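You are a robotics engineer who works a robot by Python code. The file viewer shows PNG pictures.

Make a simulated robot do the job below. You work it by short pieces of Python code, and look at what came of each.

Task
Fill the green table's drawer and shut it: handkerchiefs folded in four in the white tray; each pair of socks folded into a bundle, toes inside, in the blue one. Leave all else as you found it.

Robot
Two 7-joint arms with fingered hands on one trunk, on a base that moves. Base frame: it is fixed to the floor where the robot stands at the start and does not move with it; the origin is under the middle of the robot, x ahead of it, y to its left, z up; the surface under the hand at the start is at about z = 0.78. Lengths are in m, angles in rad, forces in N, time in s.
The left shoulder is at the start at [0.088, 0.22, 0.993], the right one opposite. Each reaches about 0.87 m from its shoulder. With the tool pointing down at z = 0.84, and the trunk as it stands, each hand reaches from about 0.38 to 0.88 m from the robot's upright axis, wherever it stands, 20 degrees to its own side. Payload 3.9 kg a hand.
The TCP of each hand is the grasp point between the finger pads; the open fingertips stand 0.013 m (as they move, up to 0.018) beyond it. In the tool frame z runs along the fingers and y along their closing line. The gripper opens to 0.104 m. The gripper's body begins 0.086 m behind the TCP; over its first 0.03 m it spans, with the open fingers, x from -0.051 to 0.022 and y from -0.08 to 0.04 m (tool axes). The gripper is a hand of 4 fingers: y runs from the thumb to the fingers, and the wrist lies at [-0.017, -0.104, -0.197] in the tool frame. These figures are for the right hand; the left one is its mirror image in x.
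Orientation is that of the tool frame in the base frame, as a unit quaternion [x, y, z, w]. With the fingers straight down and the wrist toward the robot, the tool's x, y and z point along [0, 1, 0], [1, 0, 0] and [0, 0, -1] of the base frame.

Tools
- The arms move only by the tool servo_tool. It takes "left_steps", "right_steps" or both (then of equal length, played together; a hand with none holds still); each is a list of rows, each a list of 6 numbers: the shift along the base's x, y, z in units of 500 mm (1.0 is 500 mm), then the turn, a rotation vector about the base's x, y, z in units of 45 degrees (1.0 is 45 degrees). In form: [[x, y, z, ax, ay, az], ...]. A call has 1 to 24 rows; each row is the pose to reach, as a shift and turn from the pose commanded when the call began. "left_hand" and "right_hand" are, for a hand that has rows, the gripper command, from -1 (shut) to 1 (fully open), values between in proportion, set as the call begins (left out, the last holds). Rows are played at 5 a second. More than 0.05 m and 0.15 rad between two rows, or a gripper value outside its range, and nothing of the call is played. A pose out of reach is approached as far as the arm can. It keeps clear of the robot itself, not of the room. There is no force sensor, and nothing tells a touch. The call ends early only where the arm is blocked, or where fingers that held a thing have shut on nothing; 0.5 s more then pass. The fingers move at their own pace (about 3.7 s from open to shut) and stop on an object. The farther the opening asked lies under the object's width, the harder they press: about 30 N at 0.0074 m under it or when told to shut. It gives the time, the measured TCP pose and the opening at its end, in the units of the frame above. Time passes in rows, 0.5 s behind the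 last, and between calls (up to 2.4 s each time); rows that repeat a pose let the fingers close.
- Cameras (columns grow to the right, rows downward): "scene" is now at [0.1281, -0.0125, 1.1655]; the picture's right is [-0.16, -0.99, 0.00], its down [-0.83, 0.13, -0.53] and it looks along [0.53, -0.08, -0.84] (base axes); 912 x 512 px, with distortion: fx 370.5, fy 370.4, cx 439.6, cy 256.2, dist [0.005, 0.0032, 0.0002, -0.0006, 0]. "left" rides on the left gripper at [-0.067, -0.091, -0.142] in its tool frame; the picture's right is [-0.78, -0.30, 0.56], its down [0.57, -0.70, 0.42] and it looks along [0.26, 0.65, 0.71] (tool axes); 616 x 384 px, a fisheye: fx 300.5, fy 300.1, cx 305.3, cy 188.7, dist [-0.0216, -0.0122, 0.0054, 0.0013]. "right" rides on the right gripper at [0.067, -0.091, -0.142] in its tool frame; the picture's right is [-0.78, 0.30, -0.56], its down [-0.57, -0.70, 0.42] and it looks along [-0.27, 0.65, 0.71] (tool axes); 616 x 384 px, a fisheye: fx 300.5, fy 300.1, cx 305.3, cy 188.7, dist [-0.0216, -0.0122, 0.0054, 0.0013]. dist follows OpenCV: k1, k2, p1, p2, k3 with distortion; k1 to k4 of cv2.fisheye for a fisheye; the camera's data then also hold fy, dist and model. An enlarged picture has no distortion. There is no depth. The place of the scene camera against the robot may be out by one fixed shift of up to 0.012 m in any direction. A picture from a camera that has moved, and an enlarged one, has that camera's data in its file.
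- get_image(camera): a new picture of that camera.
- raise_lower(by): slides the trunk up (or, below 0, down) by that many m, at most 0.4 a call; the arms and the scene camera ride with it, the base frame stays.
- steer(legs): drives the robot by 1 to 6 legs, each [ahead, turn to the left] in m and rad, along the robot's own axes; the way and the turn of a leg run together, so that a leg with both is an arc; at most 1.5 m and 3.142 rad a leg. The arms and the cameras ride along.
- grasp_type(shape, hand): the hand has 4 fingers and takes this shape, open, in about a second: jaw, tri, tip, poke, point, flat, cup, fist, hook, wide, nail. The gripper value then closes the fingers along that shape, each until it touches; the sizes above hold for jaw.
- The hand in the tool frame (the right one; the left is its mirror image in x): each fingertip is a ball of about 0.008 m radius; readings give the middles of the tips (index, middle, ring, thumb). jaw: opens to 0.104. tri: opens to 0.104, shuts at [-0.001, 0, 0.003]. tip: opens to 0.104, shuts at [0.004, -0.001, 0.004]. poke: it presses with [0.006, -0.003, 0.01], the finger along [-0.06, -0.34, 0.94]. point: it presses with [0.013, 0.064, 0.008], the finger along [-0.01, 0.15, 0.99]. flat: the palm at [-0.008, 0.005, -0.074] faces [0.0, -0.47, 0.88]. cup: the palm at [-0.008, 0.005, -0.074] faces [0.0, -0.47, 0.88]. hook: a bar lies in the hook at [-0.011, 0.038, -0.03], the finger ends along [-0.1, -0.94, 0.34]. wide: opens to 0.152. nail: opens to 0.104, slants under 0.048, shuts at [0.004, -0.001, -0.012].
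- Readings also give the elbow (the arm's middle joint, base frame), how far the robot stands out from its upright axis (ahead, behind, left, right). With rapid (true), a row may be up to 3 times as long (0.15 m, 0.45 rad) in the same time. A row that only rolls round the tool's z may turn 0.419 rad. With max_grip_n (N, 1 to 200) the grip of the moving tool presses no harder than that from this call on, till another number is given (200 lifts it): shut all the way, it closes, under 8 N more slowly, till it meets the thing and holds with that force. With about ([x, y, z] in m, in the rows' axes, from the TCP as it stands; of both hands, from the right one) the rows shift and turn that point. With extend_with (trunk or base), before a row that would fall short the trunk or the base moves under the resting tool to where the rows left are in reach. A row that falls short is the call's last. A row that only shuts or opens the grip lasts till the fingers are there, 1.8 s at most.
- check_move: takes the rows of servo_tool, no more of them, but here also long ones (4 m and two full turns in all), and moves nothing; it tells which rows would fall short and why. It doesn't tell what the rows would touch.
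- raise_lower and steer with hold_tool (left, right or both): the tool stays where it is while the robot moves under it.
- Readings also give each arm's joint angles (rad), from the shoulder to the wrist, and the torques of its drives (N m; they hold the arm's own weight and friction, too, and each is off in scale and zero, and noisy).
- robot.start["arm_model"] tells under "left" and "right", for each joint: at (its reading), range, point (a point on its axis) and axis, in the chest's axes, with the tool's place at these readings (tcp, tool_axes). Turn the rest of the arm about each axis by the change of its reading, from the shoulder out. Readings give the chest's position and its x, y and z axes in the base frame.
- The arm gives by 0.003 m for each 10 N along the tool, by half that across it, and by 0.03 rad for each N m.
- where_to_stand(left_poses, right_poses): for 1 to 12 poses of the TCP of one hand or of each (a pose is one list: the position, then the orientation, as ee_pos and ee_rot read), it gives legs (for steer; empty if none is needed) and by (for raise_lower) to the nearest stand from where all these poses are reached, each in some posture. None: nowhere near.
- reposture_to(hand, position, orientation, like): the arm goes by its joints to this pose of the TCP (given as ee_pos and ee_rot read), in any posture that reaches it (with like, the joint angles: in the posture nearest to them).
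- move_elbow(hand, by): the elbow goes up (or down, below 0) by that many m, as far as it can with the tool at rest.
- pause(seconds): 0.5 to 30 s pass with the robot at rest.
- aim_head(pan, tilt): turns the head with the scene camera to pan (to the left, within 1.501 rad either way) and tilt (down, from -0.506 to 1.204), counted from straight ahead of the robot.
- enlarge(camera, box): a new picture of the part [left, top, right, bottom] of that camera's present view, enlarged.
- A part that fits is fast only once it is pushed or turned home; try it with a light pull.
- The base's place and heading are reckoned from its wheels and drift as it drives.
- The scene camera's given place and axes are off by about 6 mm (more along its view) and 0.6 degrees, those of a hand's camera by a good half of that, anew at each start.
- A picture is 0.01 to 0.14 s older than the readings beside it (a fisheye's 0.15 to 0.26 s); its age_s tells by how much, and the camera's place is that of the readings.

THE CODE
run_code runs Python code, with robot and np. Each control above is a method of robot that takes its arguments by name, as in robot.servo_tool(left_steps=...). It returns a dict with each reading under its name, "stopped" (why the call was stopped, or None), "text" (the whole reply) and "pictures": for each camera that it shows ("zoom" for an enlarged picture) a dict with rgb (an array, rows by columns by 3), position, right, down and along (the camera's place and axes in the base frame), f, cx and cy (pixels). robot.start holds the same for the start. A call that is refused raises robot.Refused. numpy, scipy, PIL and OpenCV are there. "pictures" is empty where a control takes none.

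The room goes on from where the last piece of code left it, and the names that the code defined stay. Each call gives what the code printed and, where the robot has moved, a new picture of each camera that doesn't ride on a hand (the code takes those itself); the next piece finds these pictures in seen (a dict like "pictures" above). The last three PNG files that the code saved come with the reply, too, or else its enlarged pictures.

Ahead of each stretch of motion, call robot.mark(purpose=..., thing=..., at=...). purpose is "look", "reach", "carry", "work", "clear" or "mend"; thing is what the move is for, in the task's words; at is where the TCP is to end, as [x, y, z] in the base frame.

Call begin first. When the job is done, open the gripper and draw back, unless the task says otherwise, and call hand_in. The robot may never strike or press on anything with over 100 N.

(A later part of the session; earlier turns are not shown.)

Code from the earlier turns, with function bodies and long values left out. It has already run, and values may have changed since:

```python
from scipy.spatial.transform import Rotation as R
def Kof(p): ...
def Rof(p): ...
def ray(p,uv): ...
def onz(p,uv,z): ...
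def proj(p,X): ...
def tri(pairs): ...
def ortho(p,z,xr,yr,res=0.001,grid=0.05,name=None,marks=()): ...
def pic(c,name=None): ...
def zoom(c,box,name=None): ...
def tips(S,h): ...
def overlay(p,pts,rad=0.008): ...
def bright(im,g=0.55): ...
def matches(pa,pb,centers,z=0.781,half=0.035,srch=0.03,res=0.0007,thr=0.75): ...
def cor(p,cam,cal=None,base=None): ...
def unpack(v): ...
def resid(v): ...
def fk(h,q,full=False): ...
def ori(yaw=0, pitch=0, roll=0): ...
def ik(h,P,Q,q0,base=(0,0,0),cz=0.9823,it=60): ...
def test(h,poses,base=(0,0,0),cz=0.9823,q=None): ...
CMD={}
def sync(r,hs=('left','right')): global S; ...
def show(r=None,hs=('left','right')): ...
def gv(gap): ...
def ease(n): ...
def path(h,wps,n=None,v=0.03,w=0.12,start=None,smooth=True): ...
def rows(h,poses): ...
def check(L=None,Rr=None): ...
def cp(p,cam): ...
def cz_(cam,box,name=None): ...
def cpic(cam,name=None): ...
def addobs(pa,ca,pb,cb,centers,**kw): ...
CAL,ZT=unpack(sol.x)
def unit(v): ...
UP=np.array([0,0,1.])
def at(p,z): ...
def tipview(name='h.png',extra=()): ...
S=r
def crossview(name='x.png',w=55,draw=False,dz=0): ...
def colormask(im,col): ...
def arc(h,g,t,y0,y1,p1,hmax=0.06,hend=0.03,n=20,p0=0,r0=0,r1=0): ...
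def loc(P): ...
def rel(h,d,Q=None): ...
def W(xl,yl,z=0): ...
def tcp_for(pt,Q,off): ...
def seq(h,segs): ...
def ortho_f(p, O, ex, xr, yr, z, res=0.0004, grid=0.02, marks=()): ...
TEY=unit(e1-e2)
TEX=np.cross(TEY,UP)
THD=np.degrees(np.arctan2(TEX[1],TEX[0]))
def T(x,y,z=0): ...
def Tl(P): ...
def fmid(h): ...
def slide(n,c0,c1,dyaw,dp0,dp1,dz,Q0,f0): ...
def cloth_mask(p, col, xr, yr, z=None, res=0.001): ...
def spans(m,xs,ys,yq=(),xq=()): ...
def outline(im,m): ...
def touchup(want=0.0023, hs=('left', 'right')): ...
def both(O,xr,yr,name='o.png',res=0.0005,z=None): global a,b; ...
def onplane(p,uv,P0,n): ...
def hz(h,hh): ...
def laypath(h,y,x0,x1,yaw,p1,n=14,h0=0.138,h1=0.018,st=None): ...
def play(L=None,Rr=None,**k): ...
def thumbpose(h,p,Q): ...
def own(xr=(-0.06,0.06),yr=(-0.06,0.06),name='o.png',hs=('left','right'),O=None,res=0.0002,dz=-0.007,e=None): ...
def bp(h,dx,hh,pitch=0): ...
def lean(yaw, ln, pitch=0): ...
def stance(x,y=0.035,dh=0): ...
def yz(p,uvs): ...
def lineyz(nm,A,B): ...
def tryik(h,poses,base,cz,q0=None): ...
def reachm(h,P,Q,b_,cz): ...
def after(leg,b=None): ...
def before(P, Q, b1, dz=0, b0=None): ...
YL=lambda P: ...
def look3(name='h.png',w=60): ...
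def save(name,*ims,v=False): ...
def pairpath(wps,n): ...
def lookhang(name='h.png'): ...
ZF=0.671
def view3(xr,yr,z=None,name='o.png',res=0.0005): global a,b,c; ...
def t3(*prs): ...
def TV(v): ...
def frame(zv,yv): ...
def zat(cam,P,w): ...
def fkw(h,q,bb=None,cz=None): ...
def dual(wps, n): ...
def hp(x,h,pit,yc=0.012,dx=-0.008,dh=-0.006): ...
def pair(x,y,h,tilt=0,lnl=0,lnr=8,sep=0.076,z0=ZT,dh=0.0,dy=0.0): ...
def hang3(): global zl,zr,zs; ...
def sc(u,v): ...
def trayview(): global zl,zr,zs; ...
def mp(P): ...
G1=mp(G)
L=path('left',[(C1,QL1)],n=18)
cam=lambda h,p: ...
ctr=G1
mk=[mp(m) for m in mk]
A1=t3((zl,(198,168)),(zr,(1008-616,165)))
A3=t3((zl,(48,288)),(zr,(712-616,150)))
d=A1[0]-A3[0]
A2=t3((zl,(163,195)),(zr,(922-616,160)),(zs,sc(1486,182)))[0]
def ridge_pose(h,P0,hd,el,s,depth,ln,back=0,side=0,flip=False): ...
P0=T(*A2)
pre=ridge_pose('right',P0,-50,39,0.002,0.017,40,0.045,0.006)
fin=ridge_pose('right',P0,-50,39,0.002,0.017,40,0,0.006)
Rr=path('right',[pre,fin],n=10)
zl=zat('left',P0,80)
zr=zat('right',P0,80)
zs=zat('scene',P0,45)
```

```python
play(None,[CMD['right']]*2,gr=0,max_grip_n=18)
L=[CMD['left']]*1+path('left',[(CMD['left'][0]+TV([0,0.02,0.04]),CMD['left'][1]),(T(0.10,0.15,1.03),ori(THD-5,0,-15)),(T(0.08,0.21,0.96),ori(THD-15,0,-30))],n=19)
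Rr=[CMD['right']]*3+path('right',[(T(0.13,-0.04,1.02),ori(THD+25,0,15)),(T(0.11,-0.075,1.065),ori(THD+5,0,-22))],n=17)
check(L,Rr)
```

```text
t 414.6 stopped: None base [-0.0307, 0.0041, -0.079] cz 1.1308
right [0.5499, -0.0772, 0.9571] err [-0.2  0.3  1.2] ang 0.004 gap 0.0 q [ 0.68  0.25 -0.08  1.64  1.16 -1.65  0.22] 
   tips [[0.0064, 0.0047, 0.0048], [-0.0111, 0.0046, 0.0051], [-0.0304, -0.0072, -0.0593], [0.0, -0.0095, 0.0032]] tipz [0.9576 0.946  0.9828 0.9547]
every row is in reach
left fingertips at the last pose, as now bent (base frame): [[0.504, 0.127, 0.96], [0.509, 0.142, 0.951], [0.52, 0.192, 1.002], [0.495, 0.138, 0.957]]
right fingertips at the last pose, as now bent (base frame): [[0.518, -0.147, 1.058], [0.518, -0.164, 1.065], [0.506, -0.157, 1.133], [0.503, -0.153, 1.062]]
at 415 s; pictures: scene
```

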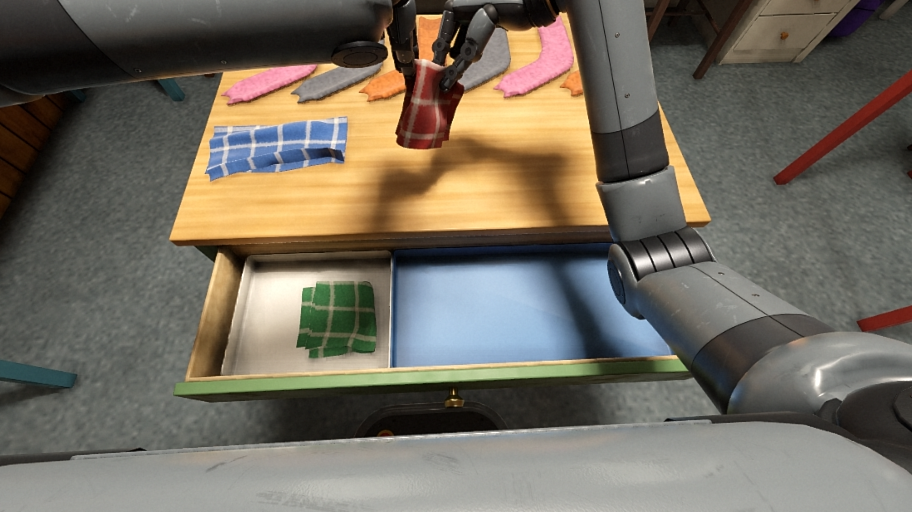

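```python
play(L,Rr,gl=0.045)
ctr=T(0.11,-0.04,0.90)
zl=zat('left',ctr,90); zr=zat('right',ctr,110); zs=zat('scene',ctr,80)
save('h.png',bright(zl['rgb'],0.5),bright(zr['rgb'],0.5),bright(zs['rgb'][:,180:730],0.45))
```

```text
t 420.2 stopped: None base [-0.0307, 0.0041, -0.079] cz 1.1309
left [0.5056, 0.1354, 0.9604] err [-0.3  0.4  0.4] ang 0.006 gap 0.0445 q [ 0.92  1.67 -1.    2.26  1.64 -0.56  0.76] 
   tips [[-0.0103, 0.0299, 0.004], [0.0106, 0.0305, 0.0037], [0.0299, -0.0071, -0.0548], [-0.0001, -0.031, 0.0026]] tipz [0.9623 0.952  0.9928 0.958 ]
right [0.5127, -0.151, 1.0661] err [-0.7  0.4  1.1] ang 0.003 gap 0.0 q [ 1.2   0.84 -0.85  2.11  0.8  -1.97  0.96] 
   tips [[0.0064, 0.0047, 0.0048], [-0.0111, 0.0046, 0.0051], [-0.0299, -0.0048, -0.0643], [-0.0001, -0.0086, 0.004]] tipz [1.0593 1.0655 1.1369 1.0624]
at 421 s; pictures: scene, h.png
```

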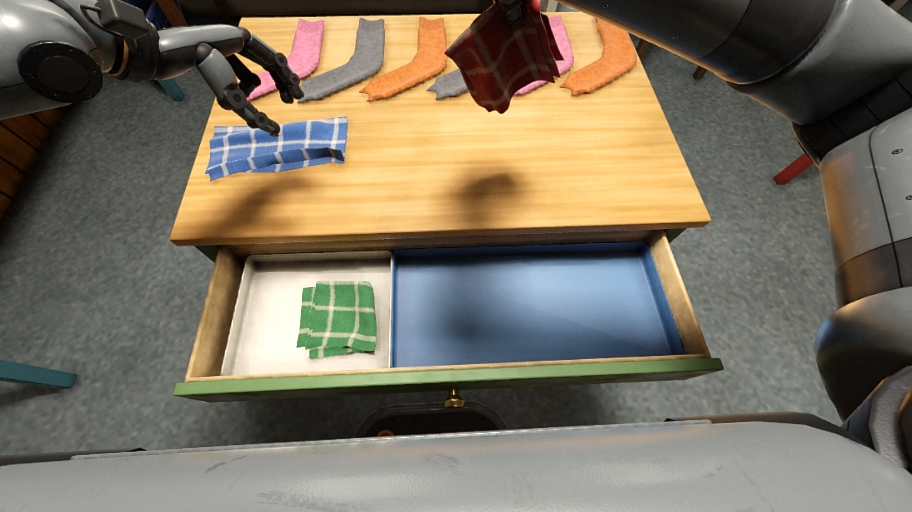

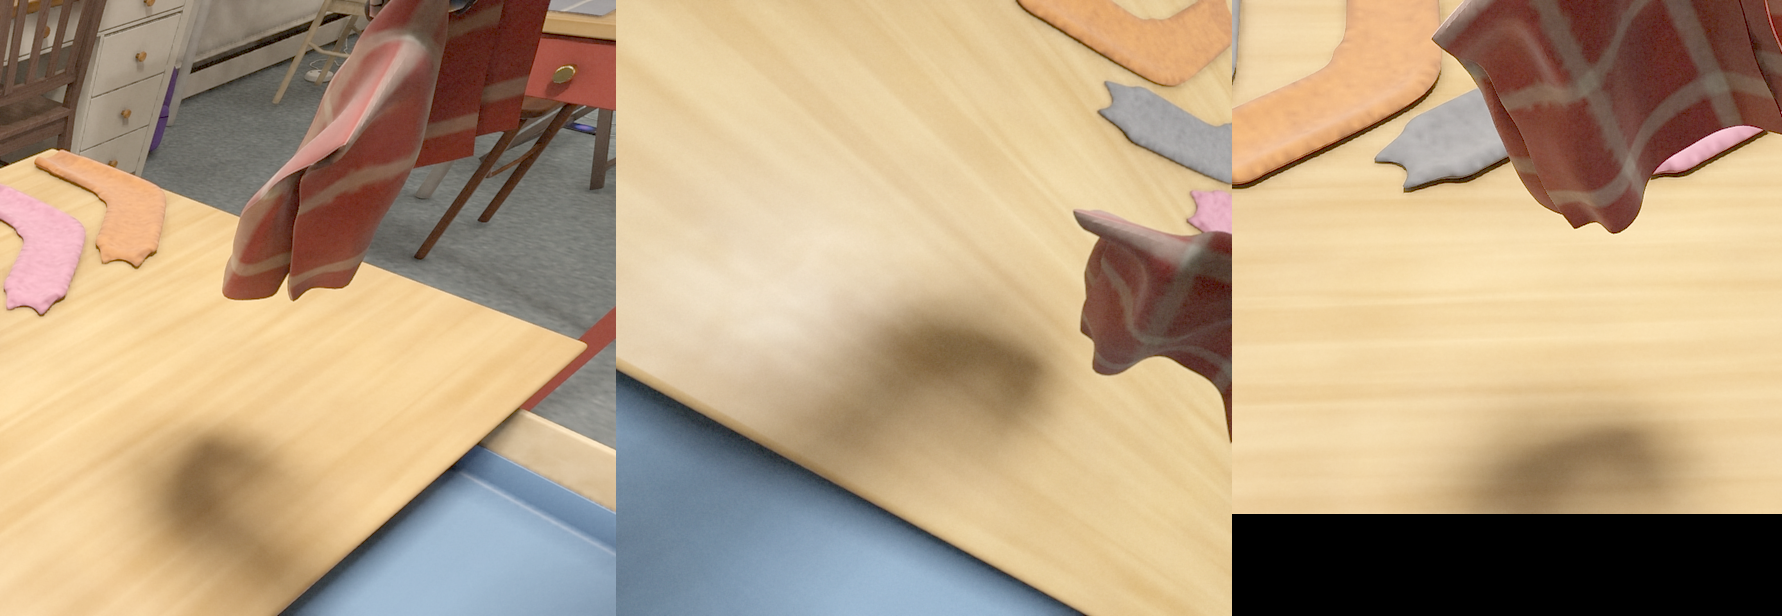

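```python
ctr=T(0.11,-0.06,0.99)
zl=zat('left',ctr,75); zr=zat('right',ctr,125); zs=cz_('scene',[435,0,585,120])
save('h.png',bright(zl['rgb'],0.45),bright(zr['rgb'],0.45)); save('s.png',bright(zs['rgb'],0.4))
```

```text
at 421 s; pictures: h.png, s.png
```

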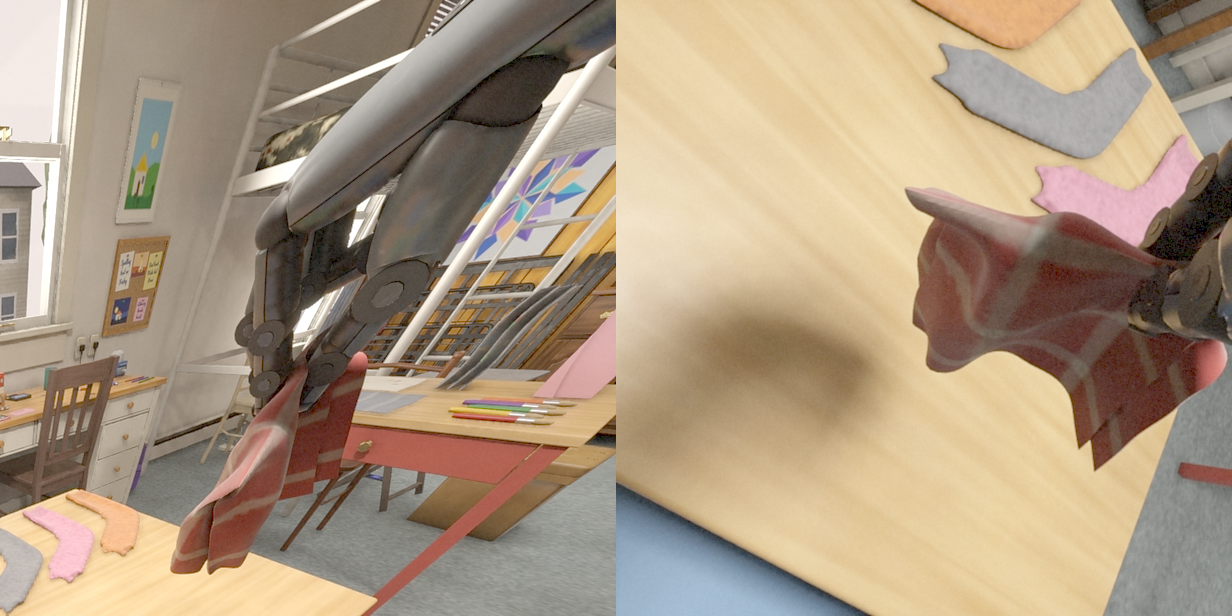

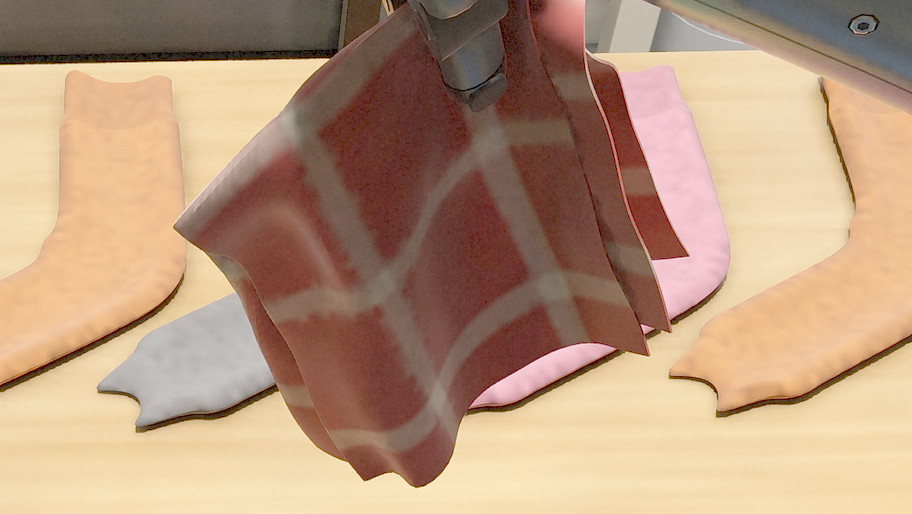

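```python
Rr=path('right',[(T(0.165,0.02,0.985),ori(THD+92))],n=17)
L=path('left',[(T(0.05,0.17,0.99),lean(THD-65,22))],n=14)
check(L+L[-1:]*3,Rr); play(L,Rr,gl=0.04)
ctr=T(0.12,0.02,0.93)
zl=zat('left',ctr,90); zr=zat('right',ctr,100); zs=zat('scene',ctr,60)
save('h.png',bright(zl['rgb'],0.5),bright(zr['rgb'],0.45),bright(zs['rgb'][:,180:730],0.45))
```

```text
every row is in reach
left fingertips at the last pose, as now bent (base frame): [[0.475, 0.066, 0.988], [0.493, 0.073, 0.995], [0.476, 0.116, 1.05], [0.463, 0.126, 0.983]]
right fingertips at the last pose, as now bent (base frame): [[0.568, -0.056, 0.981], [0.586, -0.057, 0.981], [0.605, -0.067, 1.05], [0.575, -0.07, 0.982]]
t 425.2 stopped: None base [-0.0307, 0.0041, -0.079] cz 1.1305
left [0.4726, 0.0979, 0.9903] err [-0.3  0.4  0.3] ang 0.003 gap 0.0394 q [ 0.97  1.68 -0.96  2.51  1.25 -0.59  0.08] 
   tips [[-0.0084, 0.0277, 0.0034], [0.0108, 0.0282, 0.0037], [0.0299, -0.0071, -0.0548], [0.0007, -0.0296, 0.0031]] tipz [0.9886 0.995  1.0502 0.983 ]
right [0.5751, -0.0613, 0.9851] err [-0.6 -0.2  0.1] ang 0.007 gap 0.0 q [ 1.16  0.62 -0.67  1.45  1.63 -1.48 -0.66] 
   tips [[0.0064, 0.0047, 0.0048], [-0.0119, 0.0045, 0.0044], [-0.0299, -0.0048, -0.0643], [-0.0017, -0.0084, 0.0039]] tipz [0.9803 0.9807 1.0493 0.9812]
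at 426 s; pictures: scene, h.png
```

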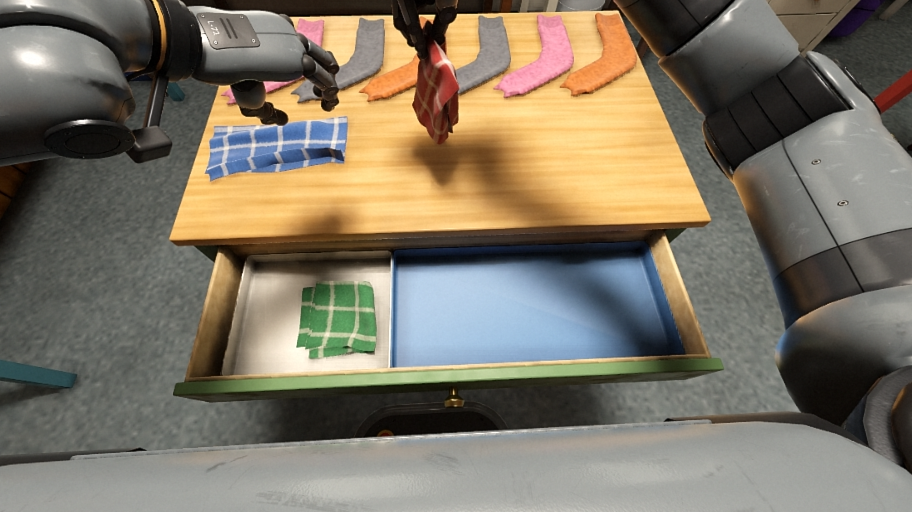

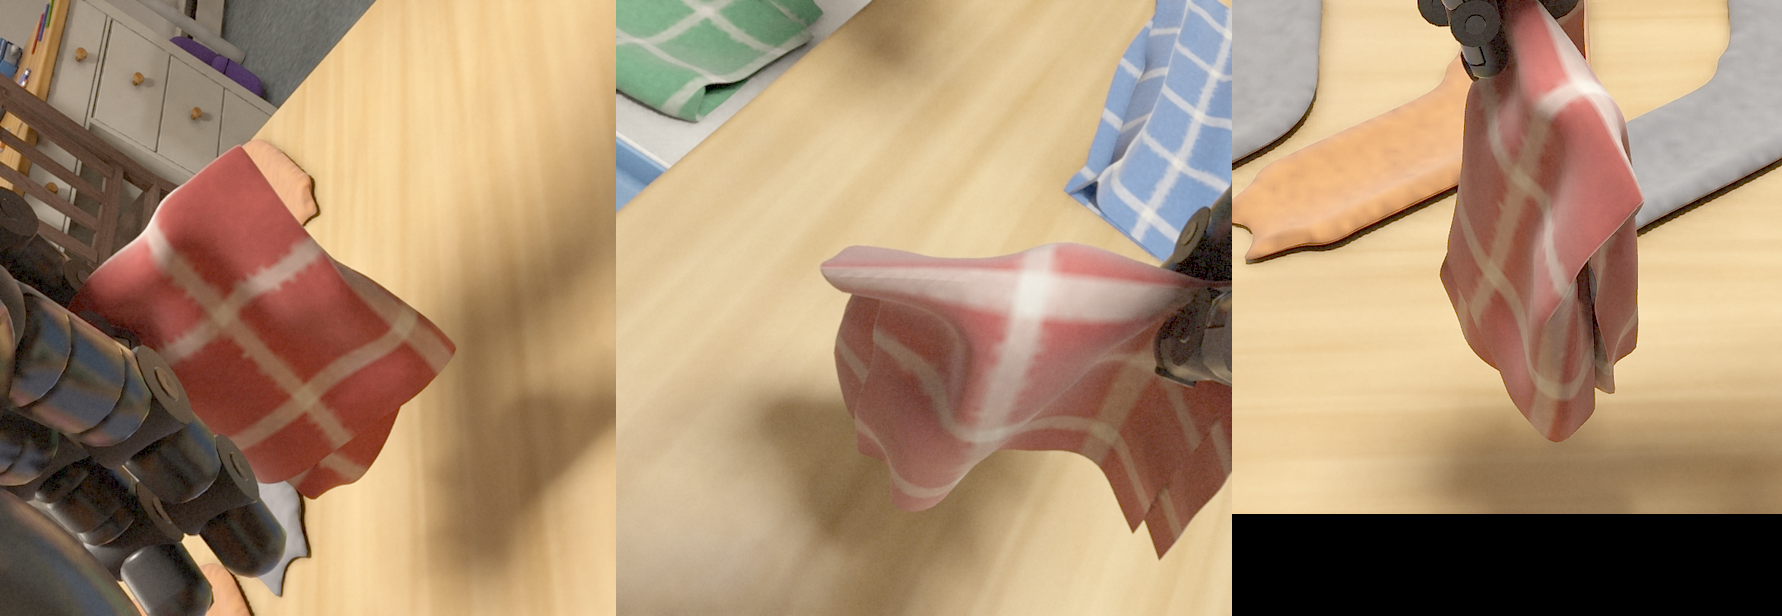

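```python
A1=t3((zl,(243,147)),(zr,(821-616,268)),(zs,sc(1642,202))); print('tip',A1)
A2=t3((zl,(150,232)),(zr,(1038-616,270)),(zs,sc(1598,93))); print('cross',A2)
print('left face cross',t3((zl,(220,316)),(zs,sc(1519,178))),t3((zl,(305,397)),(zs,sc(1497,268))))
print(Tl(S['right_ee_pos']),S['right_ee_pos'][2])
d=A1[0]-A2[0]; print('heading',np.degrees(np.arctan2(d[1],d[0])),'elev',np.degrees(np.arctan2(-d[2],np.hypot(d[0],d[1]))),np.linalg.norm(d))
```

```text
tip (array([ 0.0897, -0.0194,  0.9761]), ([0.0022420911306949686, 0.0012034893831848396, 0.0012615068214964545],))
cross (array([ 0.1248, -0.0033,  0.989 ]), ([0.004605920330575033, 0.0030518080033601594, 0.005869136943437228],))
left face cross (array([0.132 , 0.016 , 0.9539]), ([0.0020817550290462596, 0.002081755029046401],)) (array([0.1453, 0.0237, 0.9056]), ([0.000986138115143083, 0.0009861381151430218],))
[0.1644 0.0197] 0.9851
heading -155.35957524977775 elev 18.47218902098695 0.040714002505280664
at 426 s; pictures: none, as the robot has not moved
```

```python
def ridge_pose(h,P0,hd,el,s,depth,ln,back=0,side=0,sg=1):
    hd=np.radians(hd+THD); el=np.radians(el); ln=np.radians(ln)
    e=np.array([np.cos(hd),np.sin(hd),0]); n=np.cross(UP,e)
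    r=e*np.cos(el)-UP*np.sin(el); d=-e*np.sin(el)-UP*np.cos(el)
    zv=-e*np.sin(ln)-UP*np.cos(ln); Q=frame(zv,sg*n)
    return (P0+s*r+depth*d+side*n-(0.0035+back)*zv-CAL[h][6:9],Q)
P0=T(*A1[0])
pre=ridge_pose('left',P0,-155,22,-0.013,0.02,28,0.05,-0.006); fin=ridge_pose('left',P0,-155,22,-0.013,0.02,28,0,-0.006)
L=path('left',[(pre[0]+TV([-0.01,0.05,0.012]),pre[1]),pre,fin],n=13); check(L,None); play(L,None)
zl=zat('left',P0,80); zr=zat('right',P0,80); zs=zat('scene',P0,45)
save('h.png',bright(zl['rgb'],0.5),bright(zr['rgb'],0.45),bright(zs['rgb'][:,180:730],0.45))
```

```text
every row is in reach
left fingertips at the last pose, as now bent (base frame): [[0.516, -0.114, 0.957], [0.532, -0.108, 0.966], [0.51, -0.079, 1.026], [0.503, -0.058, 0.962]]
t 432.0 stopped: None base [-0.0307, 0.0041, -0.079] cz 1.1306
left [0.5122, -0.0862, 0.9641] err [ 0.1 -0.5  0.2] ang 0.006 gap 0.0394 q [ 1.27  0.82 -1.23  2.11  0.75 -1.14  0.4 ] 
   tips [[-0.0084, 0.0277, 0.0034], [0.0108, 0.0282, 0.0037], [0.0299, -0.0071, -0.0548], [0.0007, -0.0296, 0.0031]] tipz [0.9572 0.966  1.0265 0.9616]
at 432 s; pictures: scene, h.png
```

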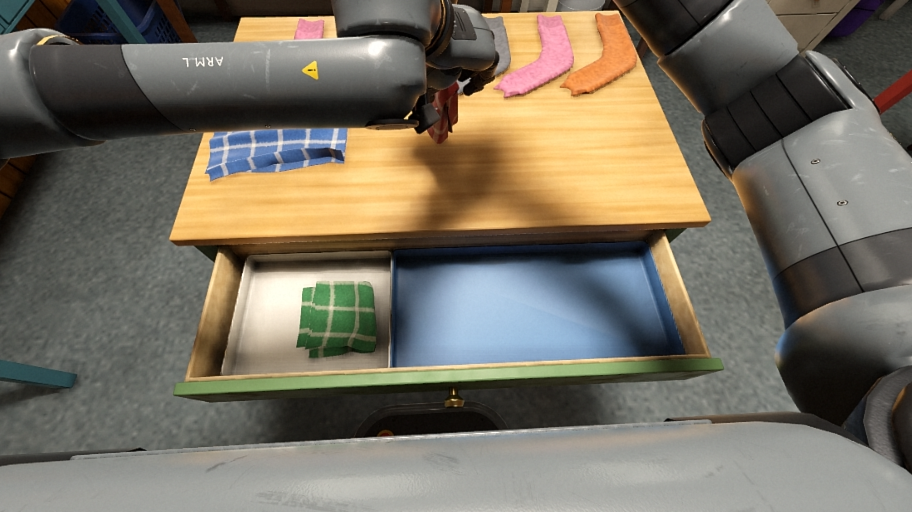

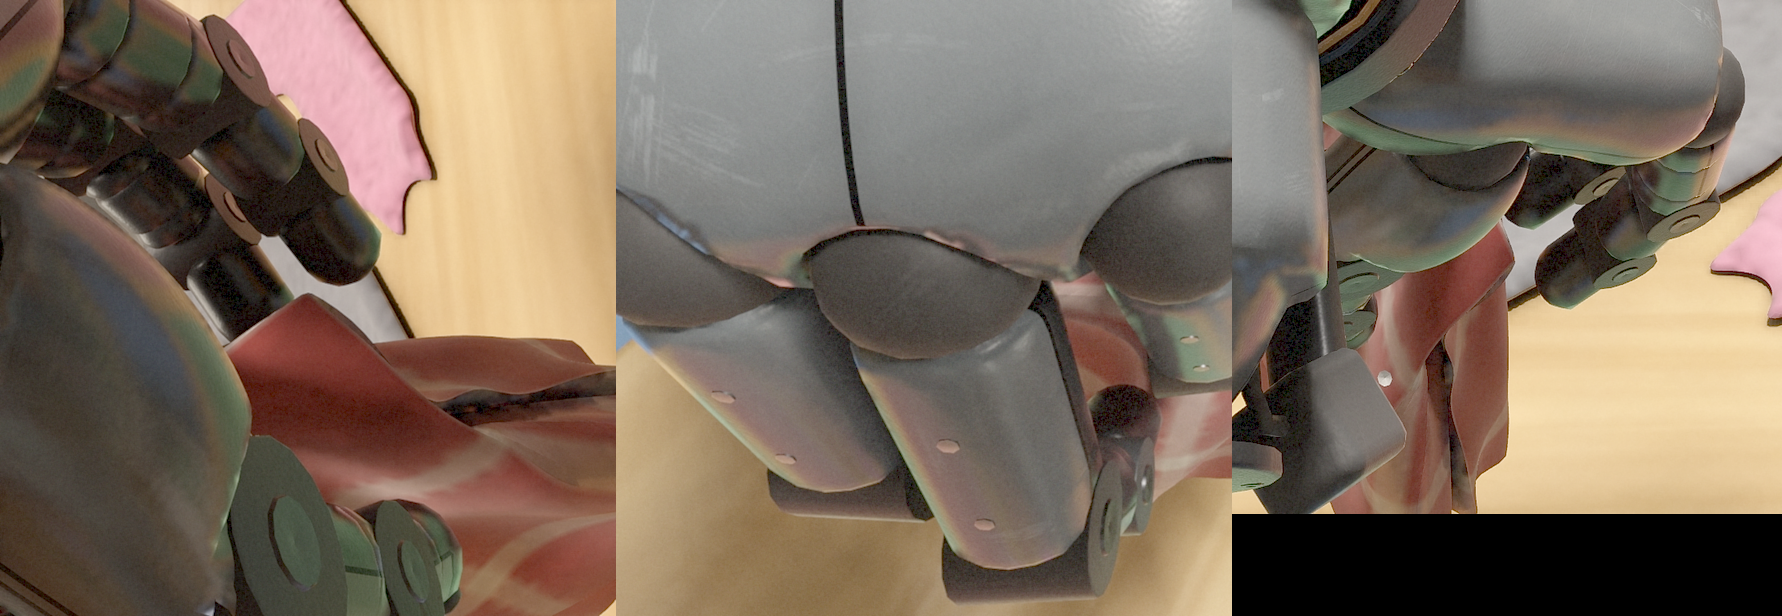

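```python
play([CMD['left']]*2,None,gl=0,max_grip_n=18)
def pair2(x,y,h,tilt=0,lnl=8,lnr=0,sep=0.076,z0=ZT,dh=0.0,dy=0.0):
    Rt=R.from_rotvec(np.radians(tilt)*TEX)
    return ((T(x-sep,y+dy,z0+h+dh+0.0005)-at(CAL['left'][6:9],0)-0.002*TEX,Rt*lean(THD-90,lnl)),(T(x,y,z0+h+0.0055)-at(CAL['right'][6:9],0)-0.002*TEX-0.002*TEY,Rt*lean(THD+90,lnr)))
robot.mark(purpose='carry',thing='red handkerchief',at=list(T(-0.07,0.30,0.70)))
L,Rr=dual([pair2(0.14,0.04,0.185,dh=-0.002),pair2(0.10,0.07,0.155)],10)
check(L,Rr); play(L,Rr); hang3()
```

```text
t 434.8 stopped: None base [-0.0307, 0.0041, -0.079] cz 1.1306
left [0.5121, -0.0861, 0.9641] err [-0.  -0.4  0.2] ang 0.006 gap 0.0 q [ 1.27  0.82 -1.23  2.11  0.75 -1.14  0.4 ] 
   tips [[-0.0072, 0.0036, 0.0047], [0.0111, 0.003, 0.0033], [0.03, -0.0065, -0.0615], [0.0009, -0.011, 0.004]] tipz [0.9566 0.9664 1.0325 0.961 ]
every row is in reach
left fingertips at the last pose, as now bent (base frame): [[0.43, -0.007, 0.928], [0.448, -0.007, 0.931], [0.458, 0.002, 0.998], [0.439, 0.008, 0.93]]
right fingertips at the last pose, as now bent (base frame): [[0.506, -0.001, 0.934], [0.524, -0.003, 0.935], [0.542, -0.014, 1.003], [0.513, -0.015, 0.935]]
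t 437.3 stopped: None base [-0.0307, 0.0041, -0.079] cz 1.133
left [0.4385, -0.0038, 0.935] err [ 1.5 -0.6  1.9] ang 0.010 gap 0.0 q [ 1.1   1.17 -1.04  2.26  1.59 -0.93 -0.34] 
   tips [[-0.0073, 0.0042, 0.0046], [0.0111, 0.003, 0.0033], [0.0298, -0.0055, -0.0651], [0.0009, -0.011, 0.004]] tipz [0.9294 0.9334 1.0037 0.9311]
right [0.5111, -0.0052, 0.9382] err [-2.1  1.1  0.1] ang 0.008 gap 0.0 q [ 1.01  0.62 -0.75  1.75  1.5  -1.35 -0.44] 
   tips [[0.0064, 0.0047, 0.0048], [-0.0119, 0.0045, 0.0044], [-0.0299, -0.0048, -0.0643], [-0.0017, -0.0084, 0.0039]] tipz [0.9335 0.9337 1.0022 0.9343]
at 438 s; pictures: scene, h.png
```

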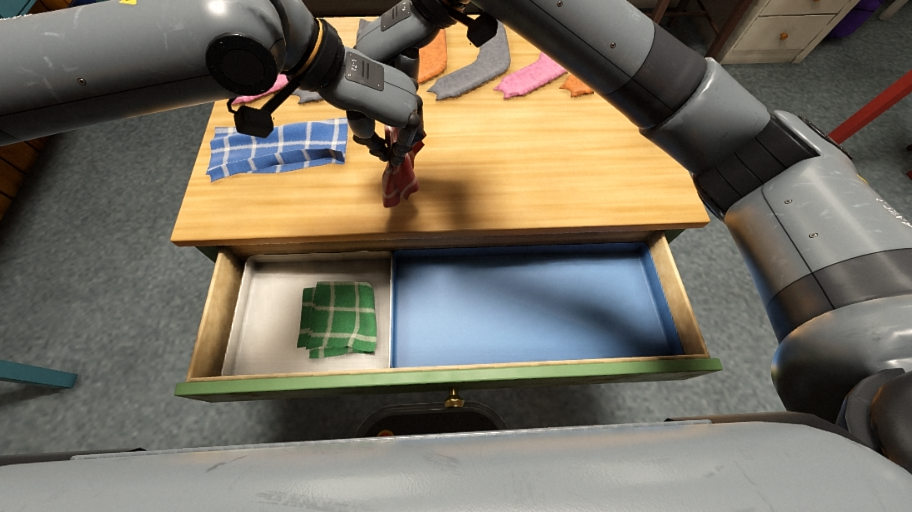

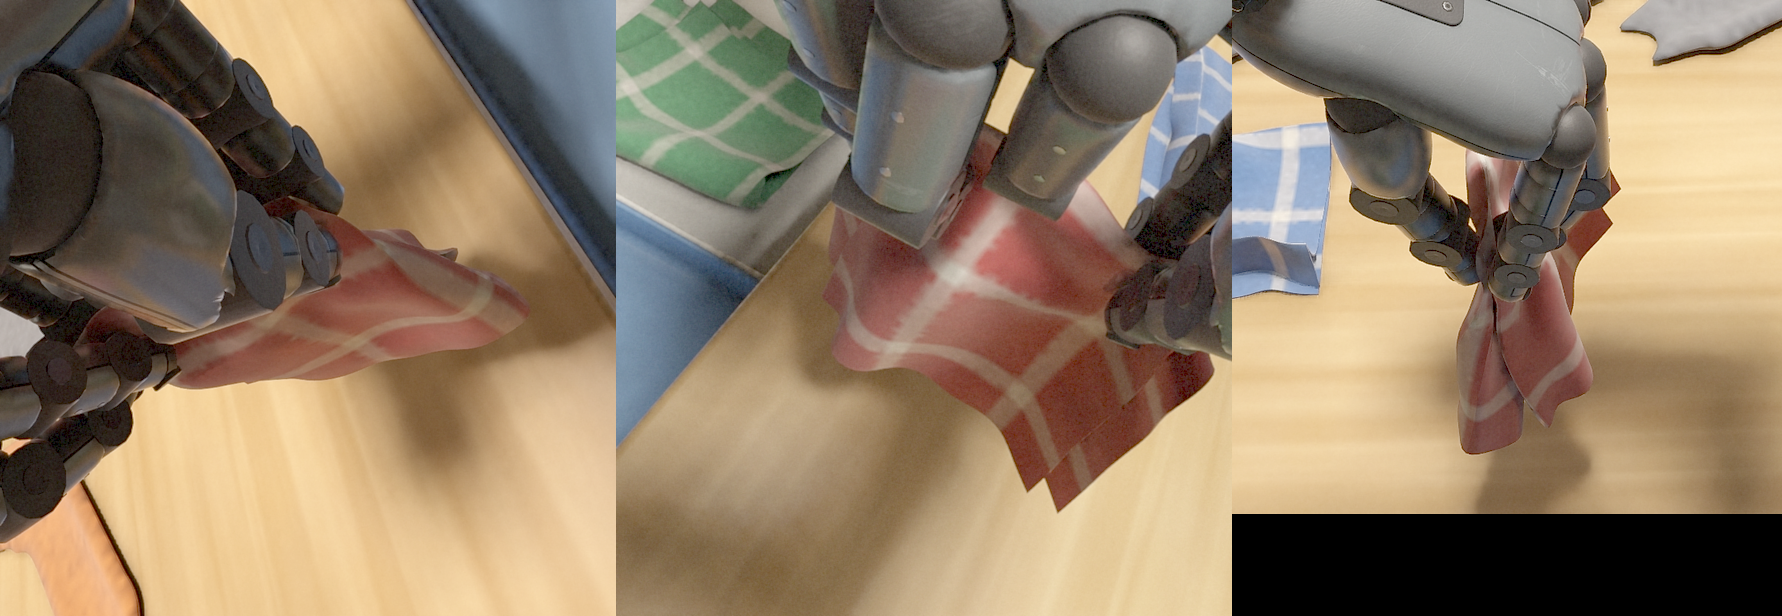

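```python
r=robot.steer(legs=[[-0.05,0.0]]); S=r
b0=np.array([-0.0307,0.0041,-0.079]); sync(r); show()
print(Tl(np.array(S['robot x, y, heading'])),Tl(CMD['left'][0]),Tl(CMD['right'][0]))
k5=dict(sep=0.072,lnl=12,lnr=1)
L,Rr=dual([pair2(-0.02,0.10,0.14,**k5),pair2(-0.066,0.14,0.2,z0=ZF,**k5),pair2(-0.07,0.165,0.14,z0=ZF,**k5)],13)
k6=dict(z0=ZF,**k5)
wl=[pair2(-0.07,0.175,0.118,**k6),pair2(-0.07,0.215,0.097,tilt=-6,**k6),pair2(-0.07,0.268,0.06,tilt=-14,**k6),pair2(-0.07,0.303,0.025,tilt=-20,**k6),pair2(-0.07,0.318,0.025,tilt=-20,**k6)]
check(L+[w[0] for w in wl],Rr+[w[1] for w in wl])
```

```text
t 439.2 stopped: None base [-0.0821, 0.0078, -0.081] cz 1.133
left [0.3905, 0.0002, 0.9339] err [0. 0. 0.] ang 0.000 gap 0.0 q [ 1.1   1.17 -1.04  2.25  1.59 -0.93 -0.34] 
   tips [[-0.0073, 0.0042, 0.0046], [0.0111, 0.003, 0.0033], [0.0298, -0.0055, -0.0651], [0.0009, -0.011, 0.004]] tipz [0.9283 0.9322 1.0025 0.93  ]
right [0.463, -0.0013, 0.9369] err [0. 0. 0.] ang 0.000 gap 0.0 q [ 1.01  0.62 -0.75  1.75  1.5  -1.35 -0.44] 
   tips [[0.0064, 0.0047, 0.0048], [-0.0119, 0.0045, 0.0044], [-0.0299, -0.0048, -0.0643], [-0.0017, -0.0084, 0.0039]] tipz [0.9322 0.9324 1.0008 0.933 ]
[-0.4962  0.0368] [-0.0244  0.0665] [0.048  0.0707]
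left hand would fall short: row 7, 8, 9, 10, 11, 12 (row 7: joint 4, 5 at its end (1 is at the shoulder); short by 0.006 m and 0.0 rad; another posture of the arm reaches the last pose; with extend_with the robot looks for a place from which the rows are in reach)
right hand would fall short: row 18 (row 18: the arm would meet the robot's body; short by 0.01 m and 0.0 rad; the last pose is in reach with the trunk moved by -0.1 m; with extend_with the robot looks for a place from which the rows are in reach)
left fingertips at the last pose, as now bent (base frame): [[0.283, 0.252, 0.693], [0.301, 0.253, 0.697], [0.308, 0.284, 0.76], [0.292, 0.266, 0.69]]
right fingertips at the last pose, as now bent (base frame): [[0.355, 0.258, 0.696], [0.373, 0.256, 0.698], [0.391, 0.27, 0.765], [0.362, 0.245, 0.702]]
at 440 s; pictures: scene
```

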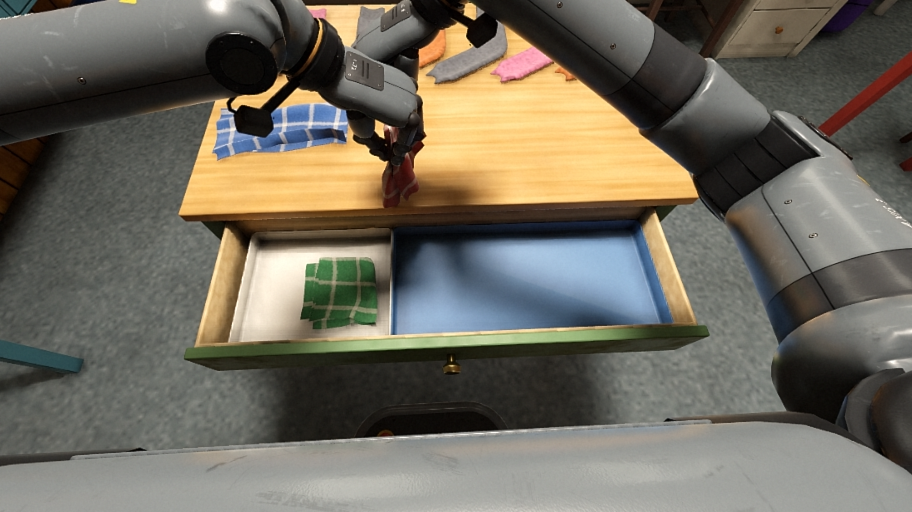

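```python
k5=dict(sep=0.073,lnl=6,lnr=-5)
k6=dict(z0=ZF,**k5)
L,Rr=dual([pair2(-0.03,0.05,0.135,**k5),pair2(-0.072,0.06,0.18,z0=ZF,**k5),pair2(-0.074,0.11,0.145,z0=ZF,**k5),pair2(-0.074,0.155,0.135,z0=ZF,**k5)],14)
wl=[pair2(-0.074,0.17,0.115,**k6),pair2(-0.074,0.208,0.094,tilt=-5,**k6),pair2(-0.074,0.258,0.058,tilt=-11,**k6),pair2(-0.074,0.29,0.025,tilt=-16,**k6),pair2(-0.074,0.306,0.025,tilt=-16,**k6)]
check(L+[w[0] for w in wl],Rr+[w[1] for w in wl])
print([round(float(reachm('left',*p,S['robot x, y, heading'],1.133)),3) for p in L])
```

```text
every row is in reach
left fingertips at the last pose, as now bent (base frame): [[0.277, 0.241, 0.694], [0.295, 0.241, 0.695], [0.308, 0.267, 0.76], [0.286, 0.255, 0.69]]
right fingertips at the last pose, as now bent (base frame): [[0.349, 0.247, 0.697], [0.367, 0.245, 0.697], [0.393, 0.252, 0.763], [0.356, 0.233, 0.701]]
[0.372, 0.359, 0.345, 0.331, 0.318, 0.304, 0.293, 0.29, 0.291, 0.29, 0.29, 0.29, 0.291, 0.291]
at 440 s; pictures: scene
```

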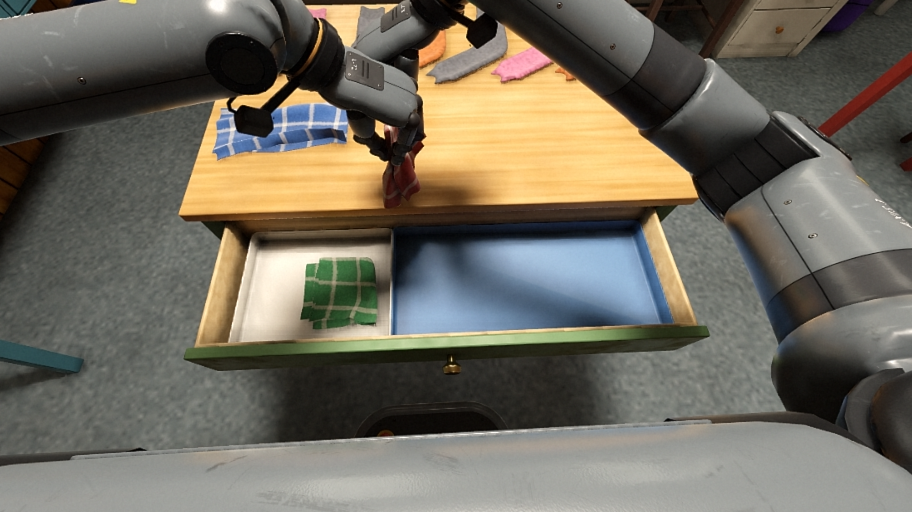

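```python
play(L,Rr,quiet=True)
L,Rr=dual(wl[:4],15); play(L,Rr)
trayview()
```

```text
t 447.5 stopped: None base [-0.082, 0.0078, -0.081] cz 1.1327
left [0.2822, 0.2293, 0.6972] err [-1.7 -0.3  0.7] ang 0.007 gap 0.0 q [-0.36  0.51  0.11  2.04  1.46 -1.52 -1.52] 
   tips [[-0.0073, 0.0042, 0.0046], [0.0111, 0.003, 0.0033], [0.0298, -0.0055, -0.0651], [0.0009, -0.011, 0.004]] tipz [0.6932 0.696  0.7608 0.6904]
right [0.3555, 0.2266, 0.7026] err [-1.6 -0.1  1.1] ang 0.008 gap 0.0 q [ 1.11 -0.13 -1.37  1.07  1.19 -1.05 -0.16] 
   tips [[0.0064, 0.0047, 0.0048], [-0.0119, 0.0045, 0.0044], [-0.0299, -0.0048, -0.0643], [-0.0017, -0.0084, 0.0039]] tipz [0.6972 0.6962 0.7632 0.7011]
at 447 s; pictures: scene, h.png, o.png
```

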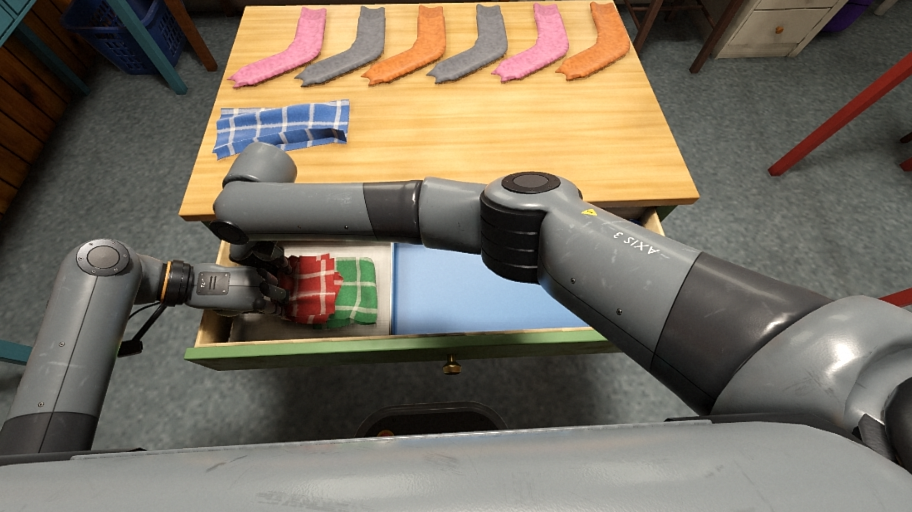

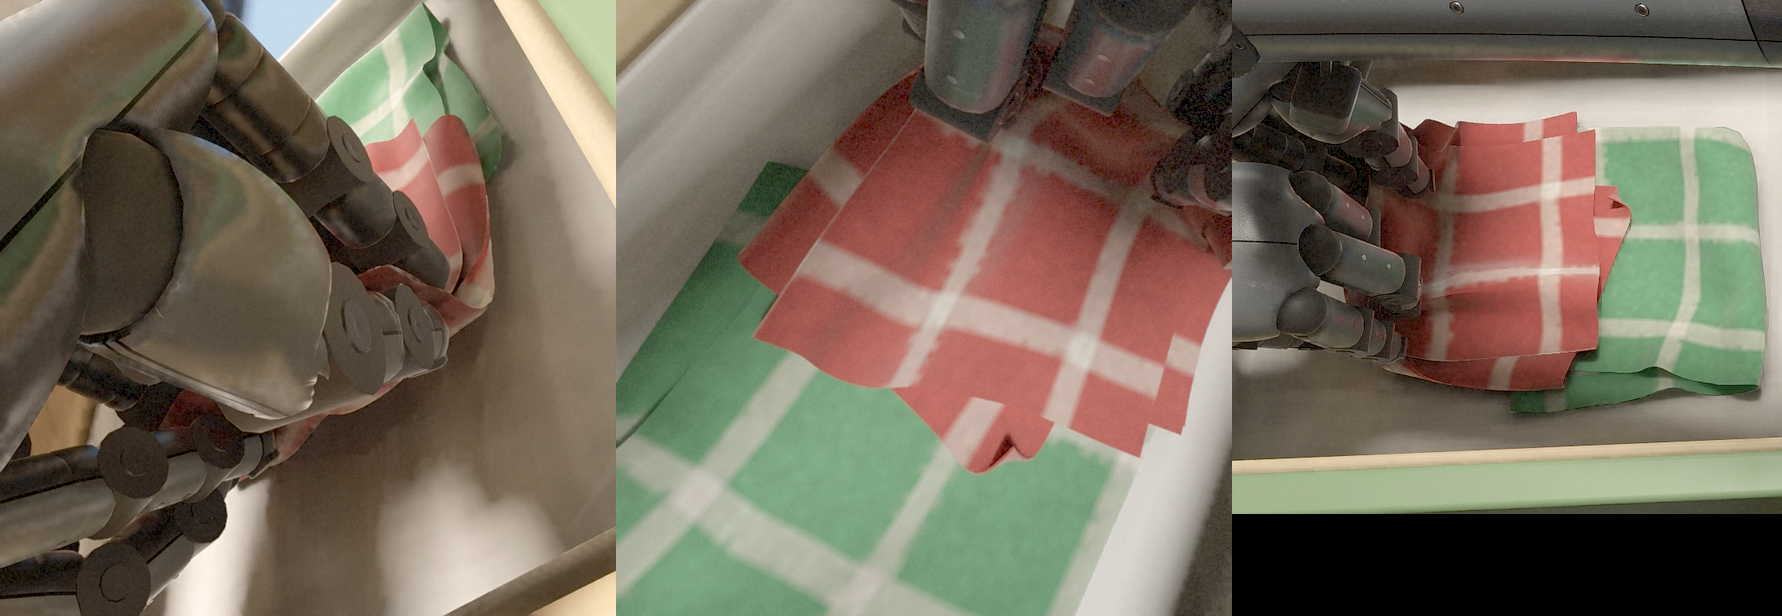

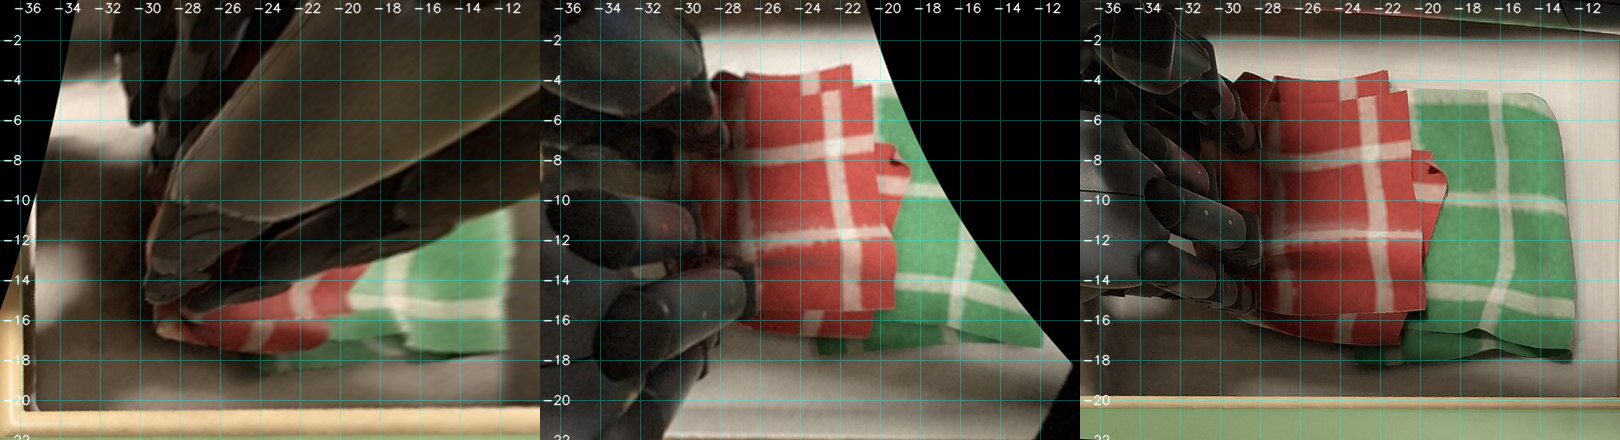

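```python
robot.mark(purpose='mend',thing='red handkerchief',at=list(T(-0.074,0.2,0.70)))
k7=dict(z0=ZF,sep=0.075,lnl=6,lnr=-4)
w1=[pair2(-0.074,0.27,0.075,tilt=-9,**k7),pair2(-0.074,0.275,0.135,tilt=-2,**k7),pair2(-0.074,0.325,0.135,**k7)]
w2=[pair2(-0.074,0.322,0.112,tilt=2,**k7),pair2(-0.074,0.28,0.09,tilt=7,**k7),pair2(-0.074,0.23,0.058,tilt=14,**k7),pair2(-0.074,0.2,0.03,tilt=21,**k7)]
check([w[0] for w in w1+w2],[w[1] for w in w1+w2])
L,Rr=dual(w1,12); play(L,Rr); hang3()
```

```text
every row is in reach
left fingertips at the last pose, as now bent (base frame): [[0.267, 0.139, 0.696], [0.284, 0.138, 0.698], [0.295, 0.119, 0.766], [0.276, 0.152, 0.702]]
right fingertips at the last pose, as now bent (base frame): [[0.341, 0.144, 0.705], [0.359, 0.142, 0.705], [0.38, 0.108, 0.764], [0.348, 0.13, 0.701]]
t 450.4 stopped: None base [-0.082, 0.0078, -0.081] cz 1.1333
left [0.2836, 0.2641, 0.808] err [-1.1 -0.6  1.5] ang 0.004 gap 0.0 q [-0.35  0.66  0.24  2.38  1.4  -1.68 -1.19] 
   tips [[-0.0073, 0.0042, 0.0046], [0.0111, 0.003, 0.0033], [0.0298, -0.0055, -0.0651], [0.0009, -0.011, 0.004]] tipz [0.8027 0.8059 0.8759 0.8041]
right [0.3572, 0.2617, 0.8123] err [-2.7  0.1  0.8] ang 0.002 gap 0.0 q [ 1.16  0.05 -1.26  1.41  1.21 -0.95 -0.05] 
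   tips [[0.0064, 0.0047, 0.0048], [-0.0119, 0.0045, 0.0044], [-0.0299, -0.0048, -0.0643], [-0.0017, -0.0084, 0.0039]] tipz [0.8079 0.8071 0.8744 0.8083]
at 451 s; pictures: scene, h.png
```

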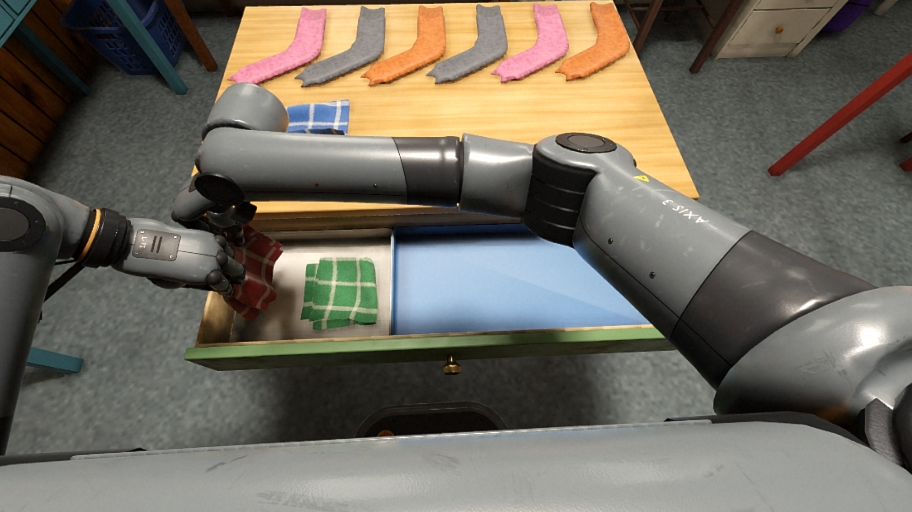

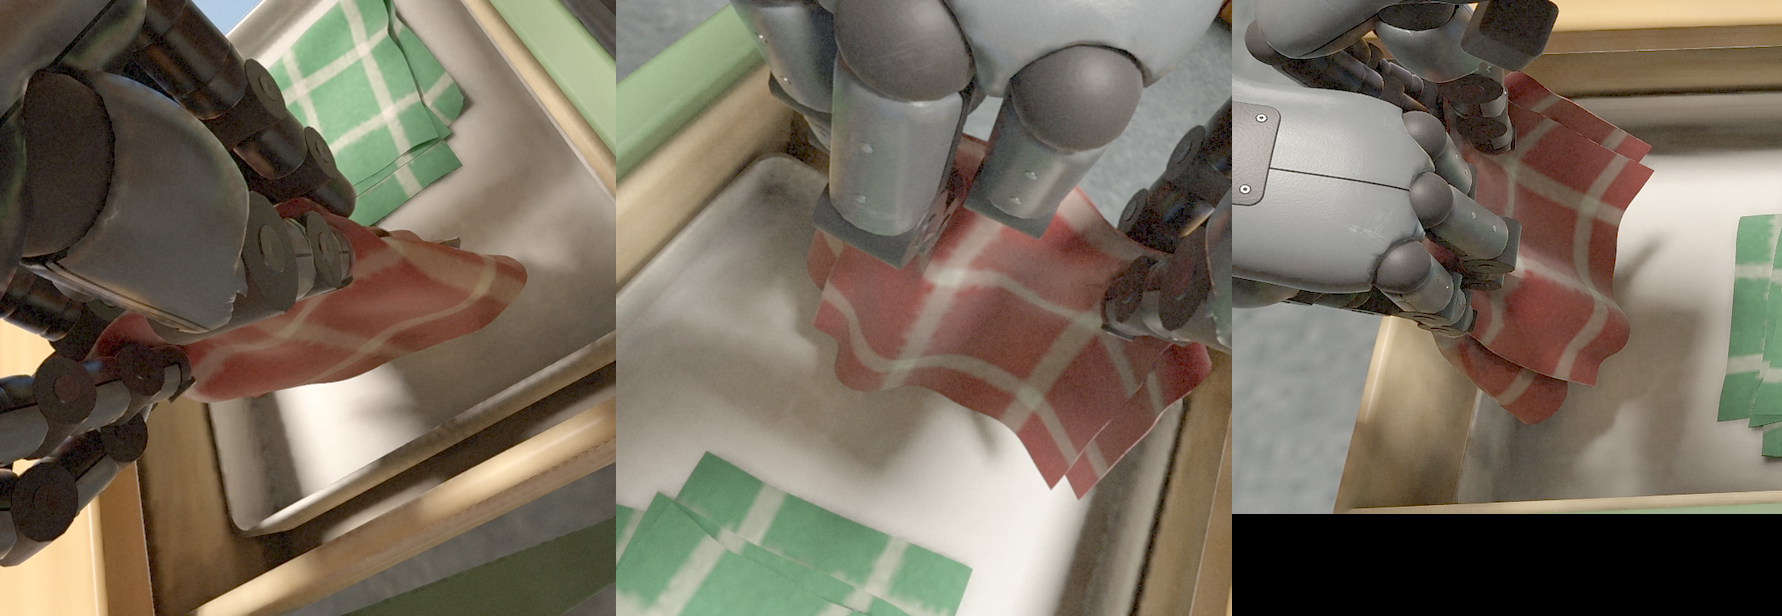

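```python
L,Rr=dual(w2,16); play(L,Rr); trayview()
```

```text
t 454.7 stopped: None base [-0.082, 0.0078, -0.081] cz 1.1328
left [0.2743, 0.1403, 0.7022] err [-0.5  0.2  0.7] ang 0.008 gap 0.0 q [-0.17  0.59 -0.58  2.3   0.54 -1.53 -0.85] 
   tips [[-0.0073, 0.0042, 0.0046], [0.0111, 0.003, 0.0033], [0.0298, -0.0055, -0.0651], [0.0009, -0.011, 0.004]] tipz [0.6957 0.6992 0.7677 0.7025]
right [0.3473, 0.1376, 0.7071] err [-2.7  0.6  0.6] ang 0.006 gap 0.0 q [ 0.75  0.48 -1.26  1.68  1.43 -0.53 -0.61] 
   tips [[0.0064, 0.0047, 0.0048], [-0.0119, 0.0045, 0.0044], [-0.0299, -0.0048, -0.0643], [-0.0017, -0.0084, 0.0039]] tipz [0.7047 0.7038 0.7633 0.7004]
at 455 s; pictures: scene, h.png, o.png
```

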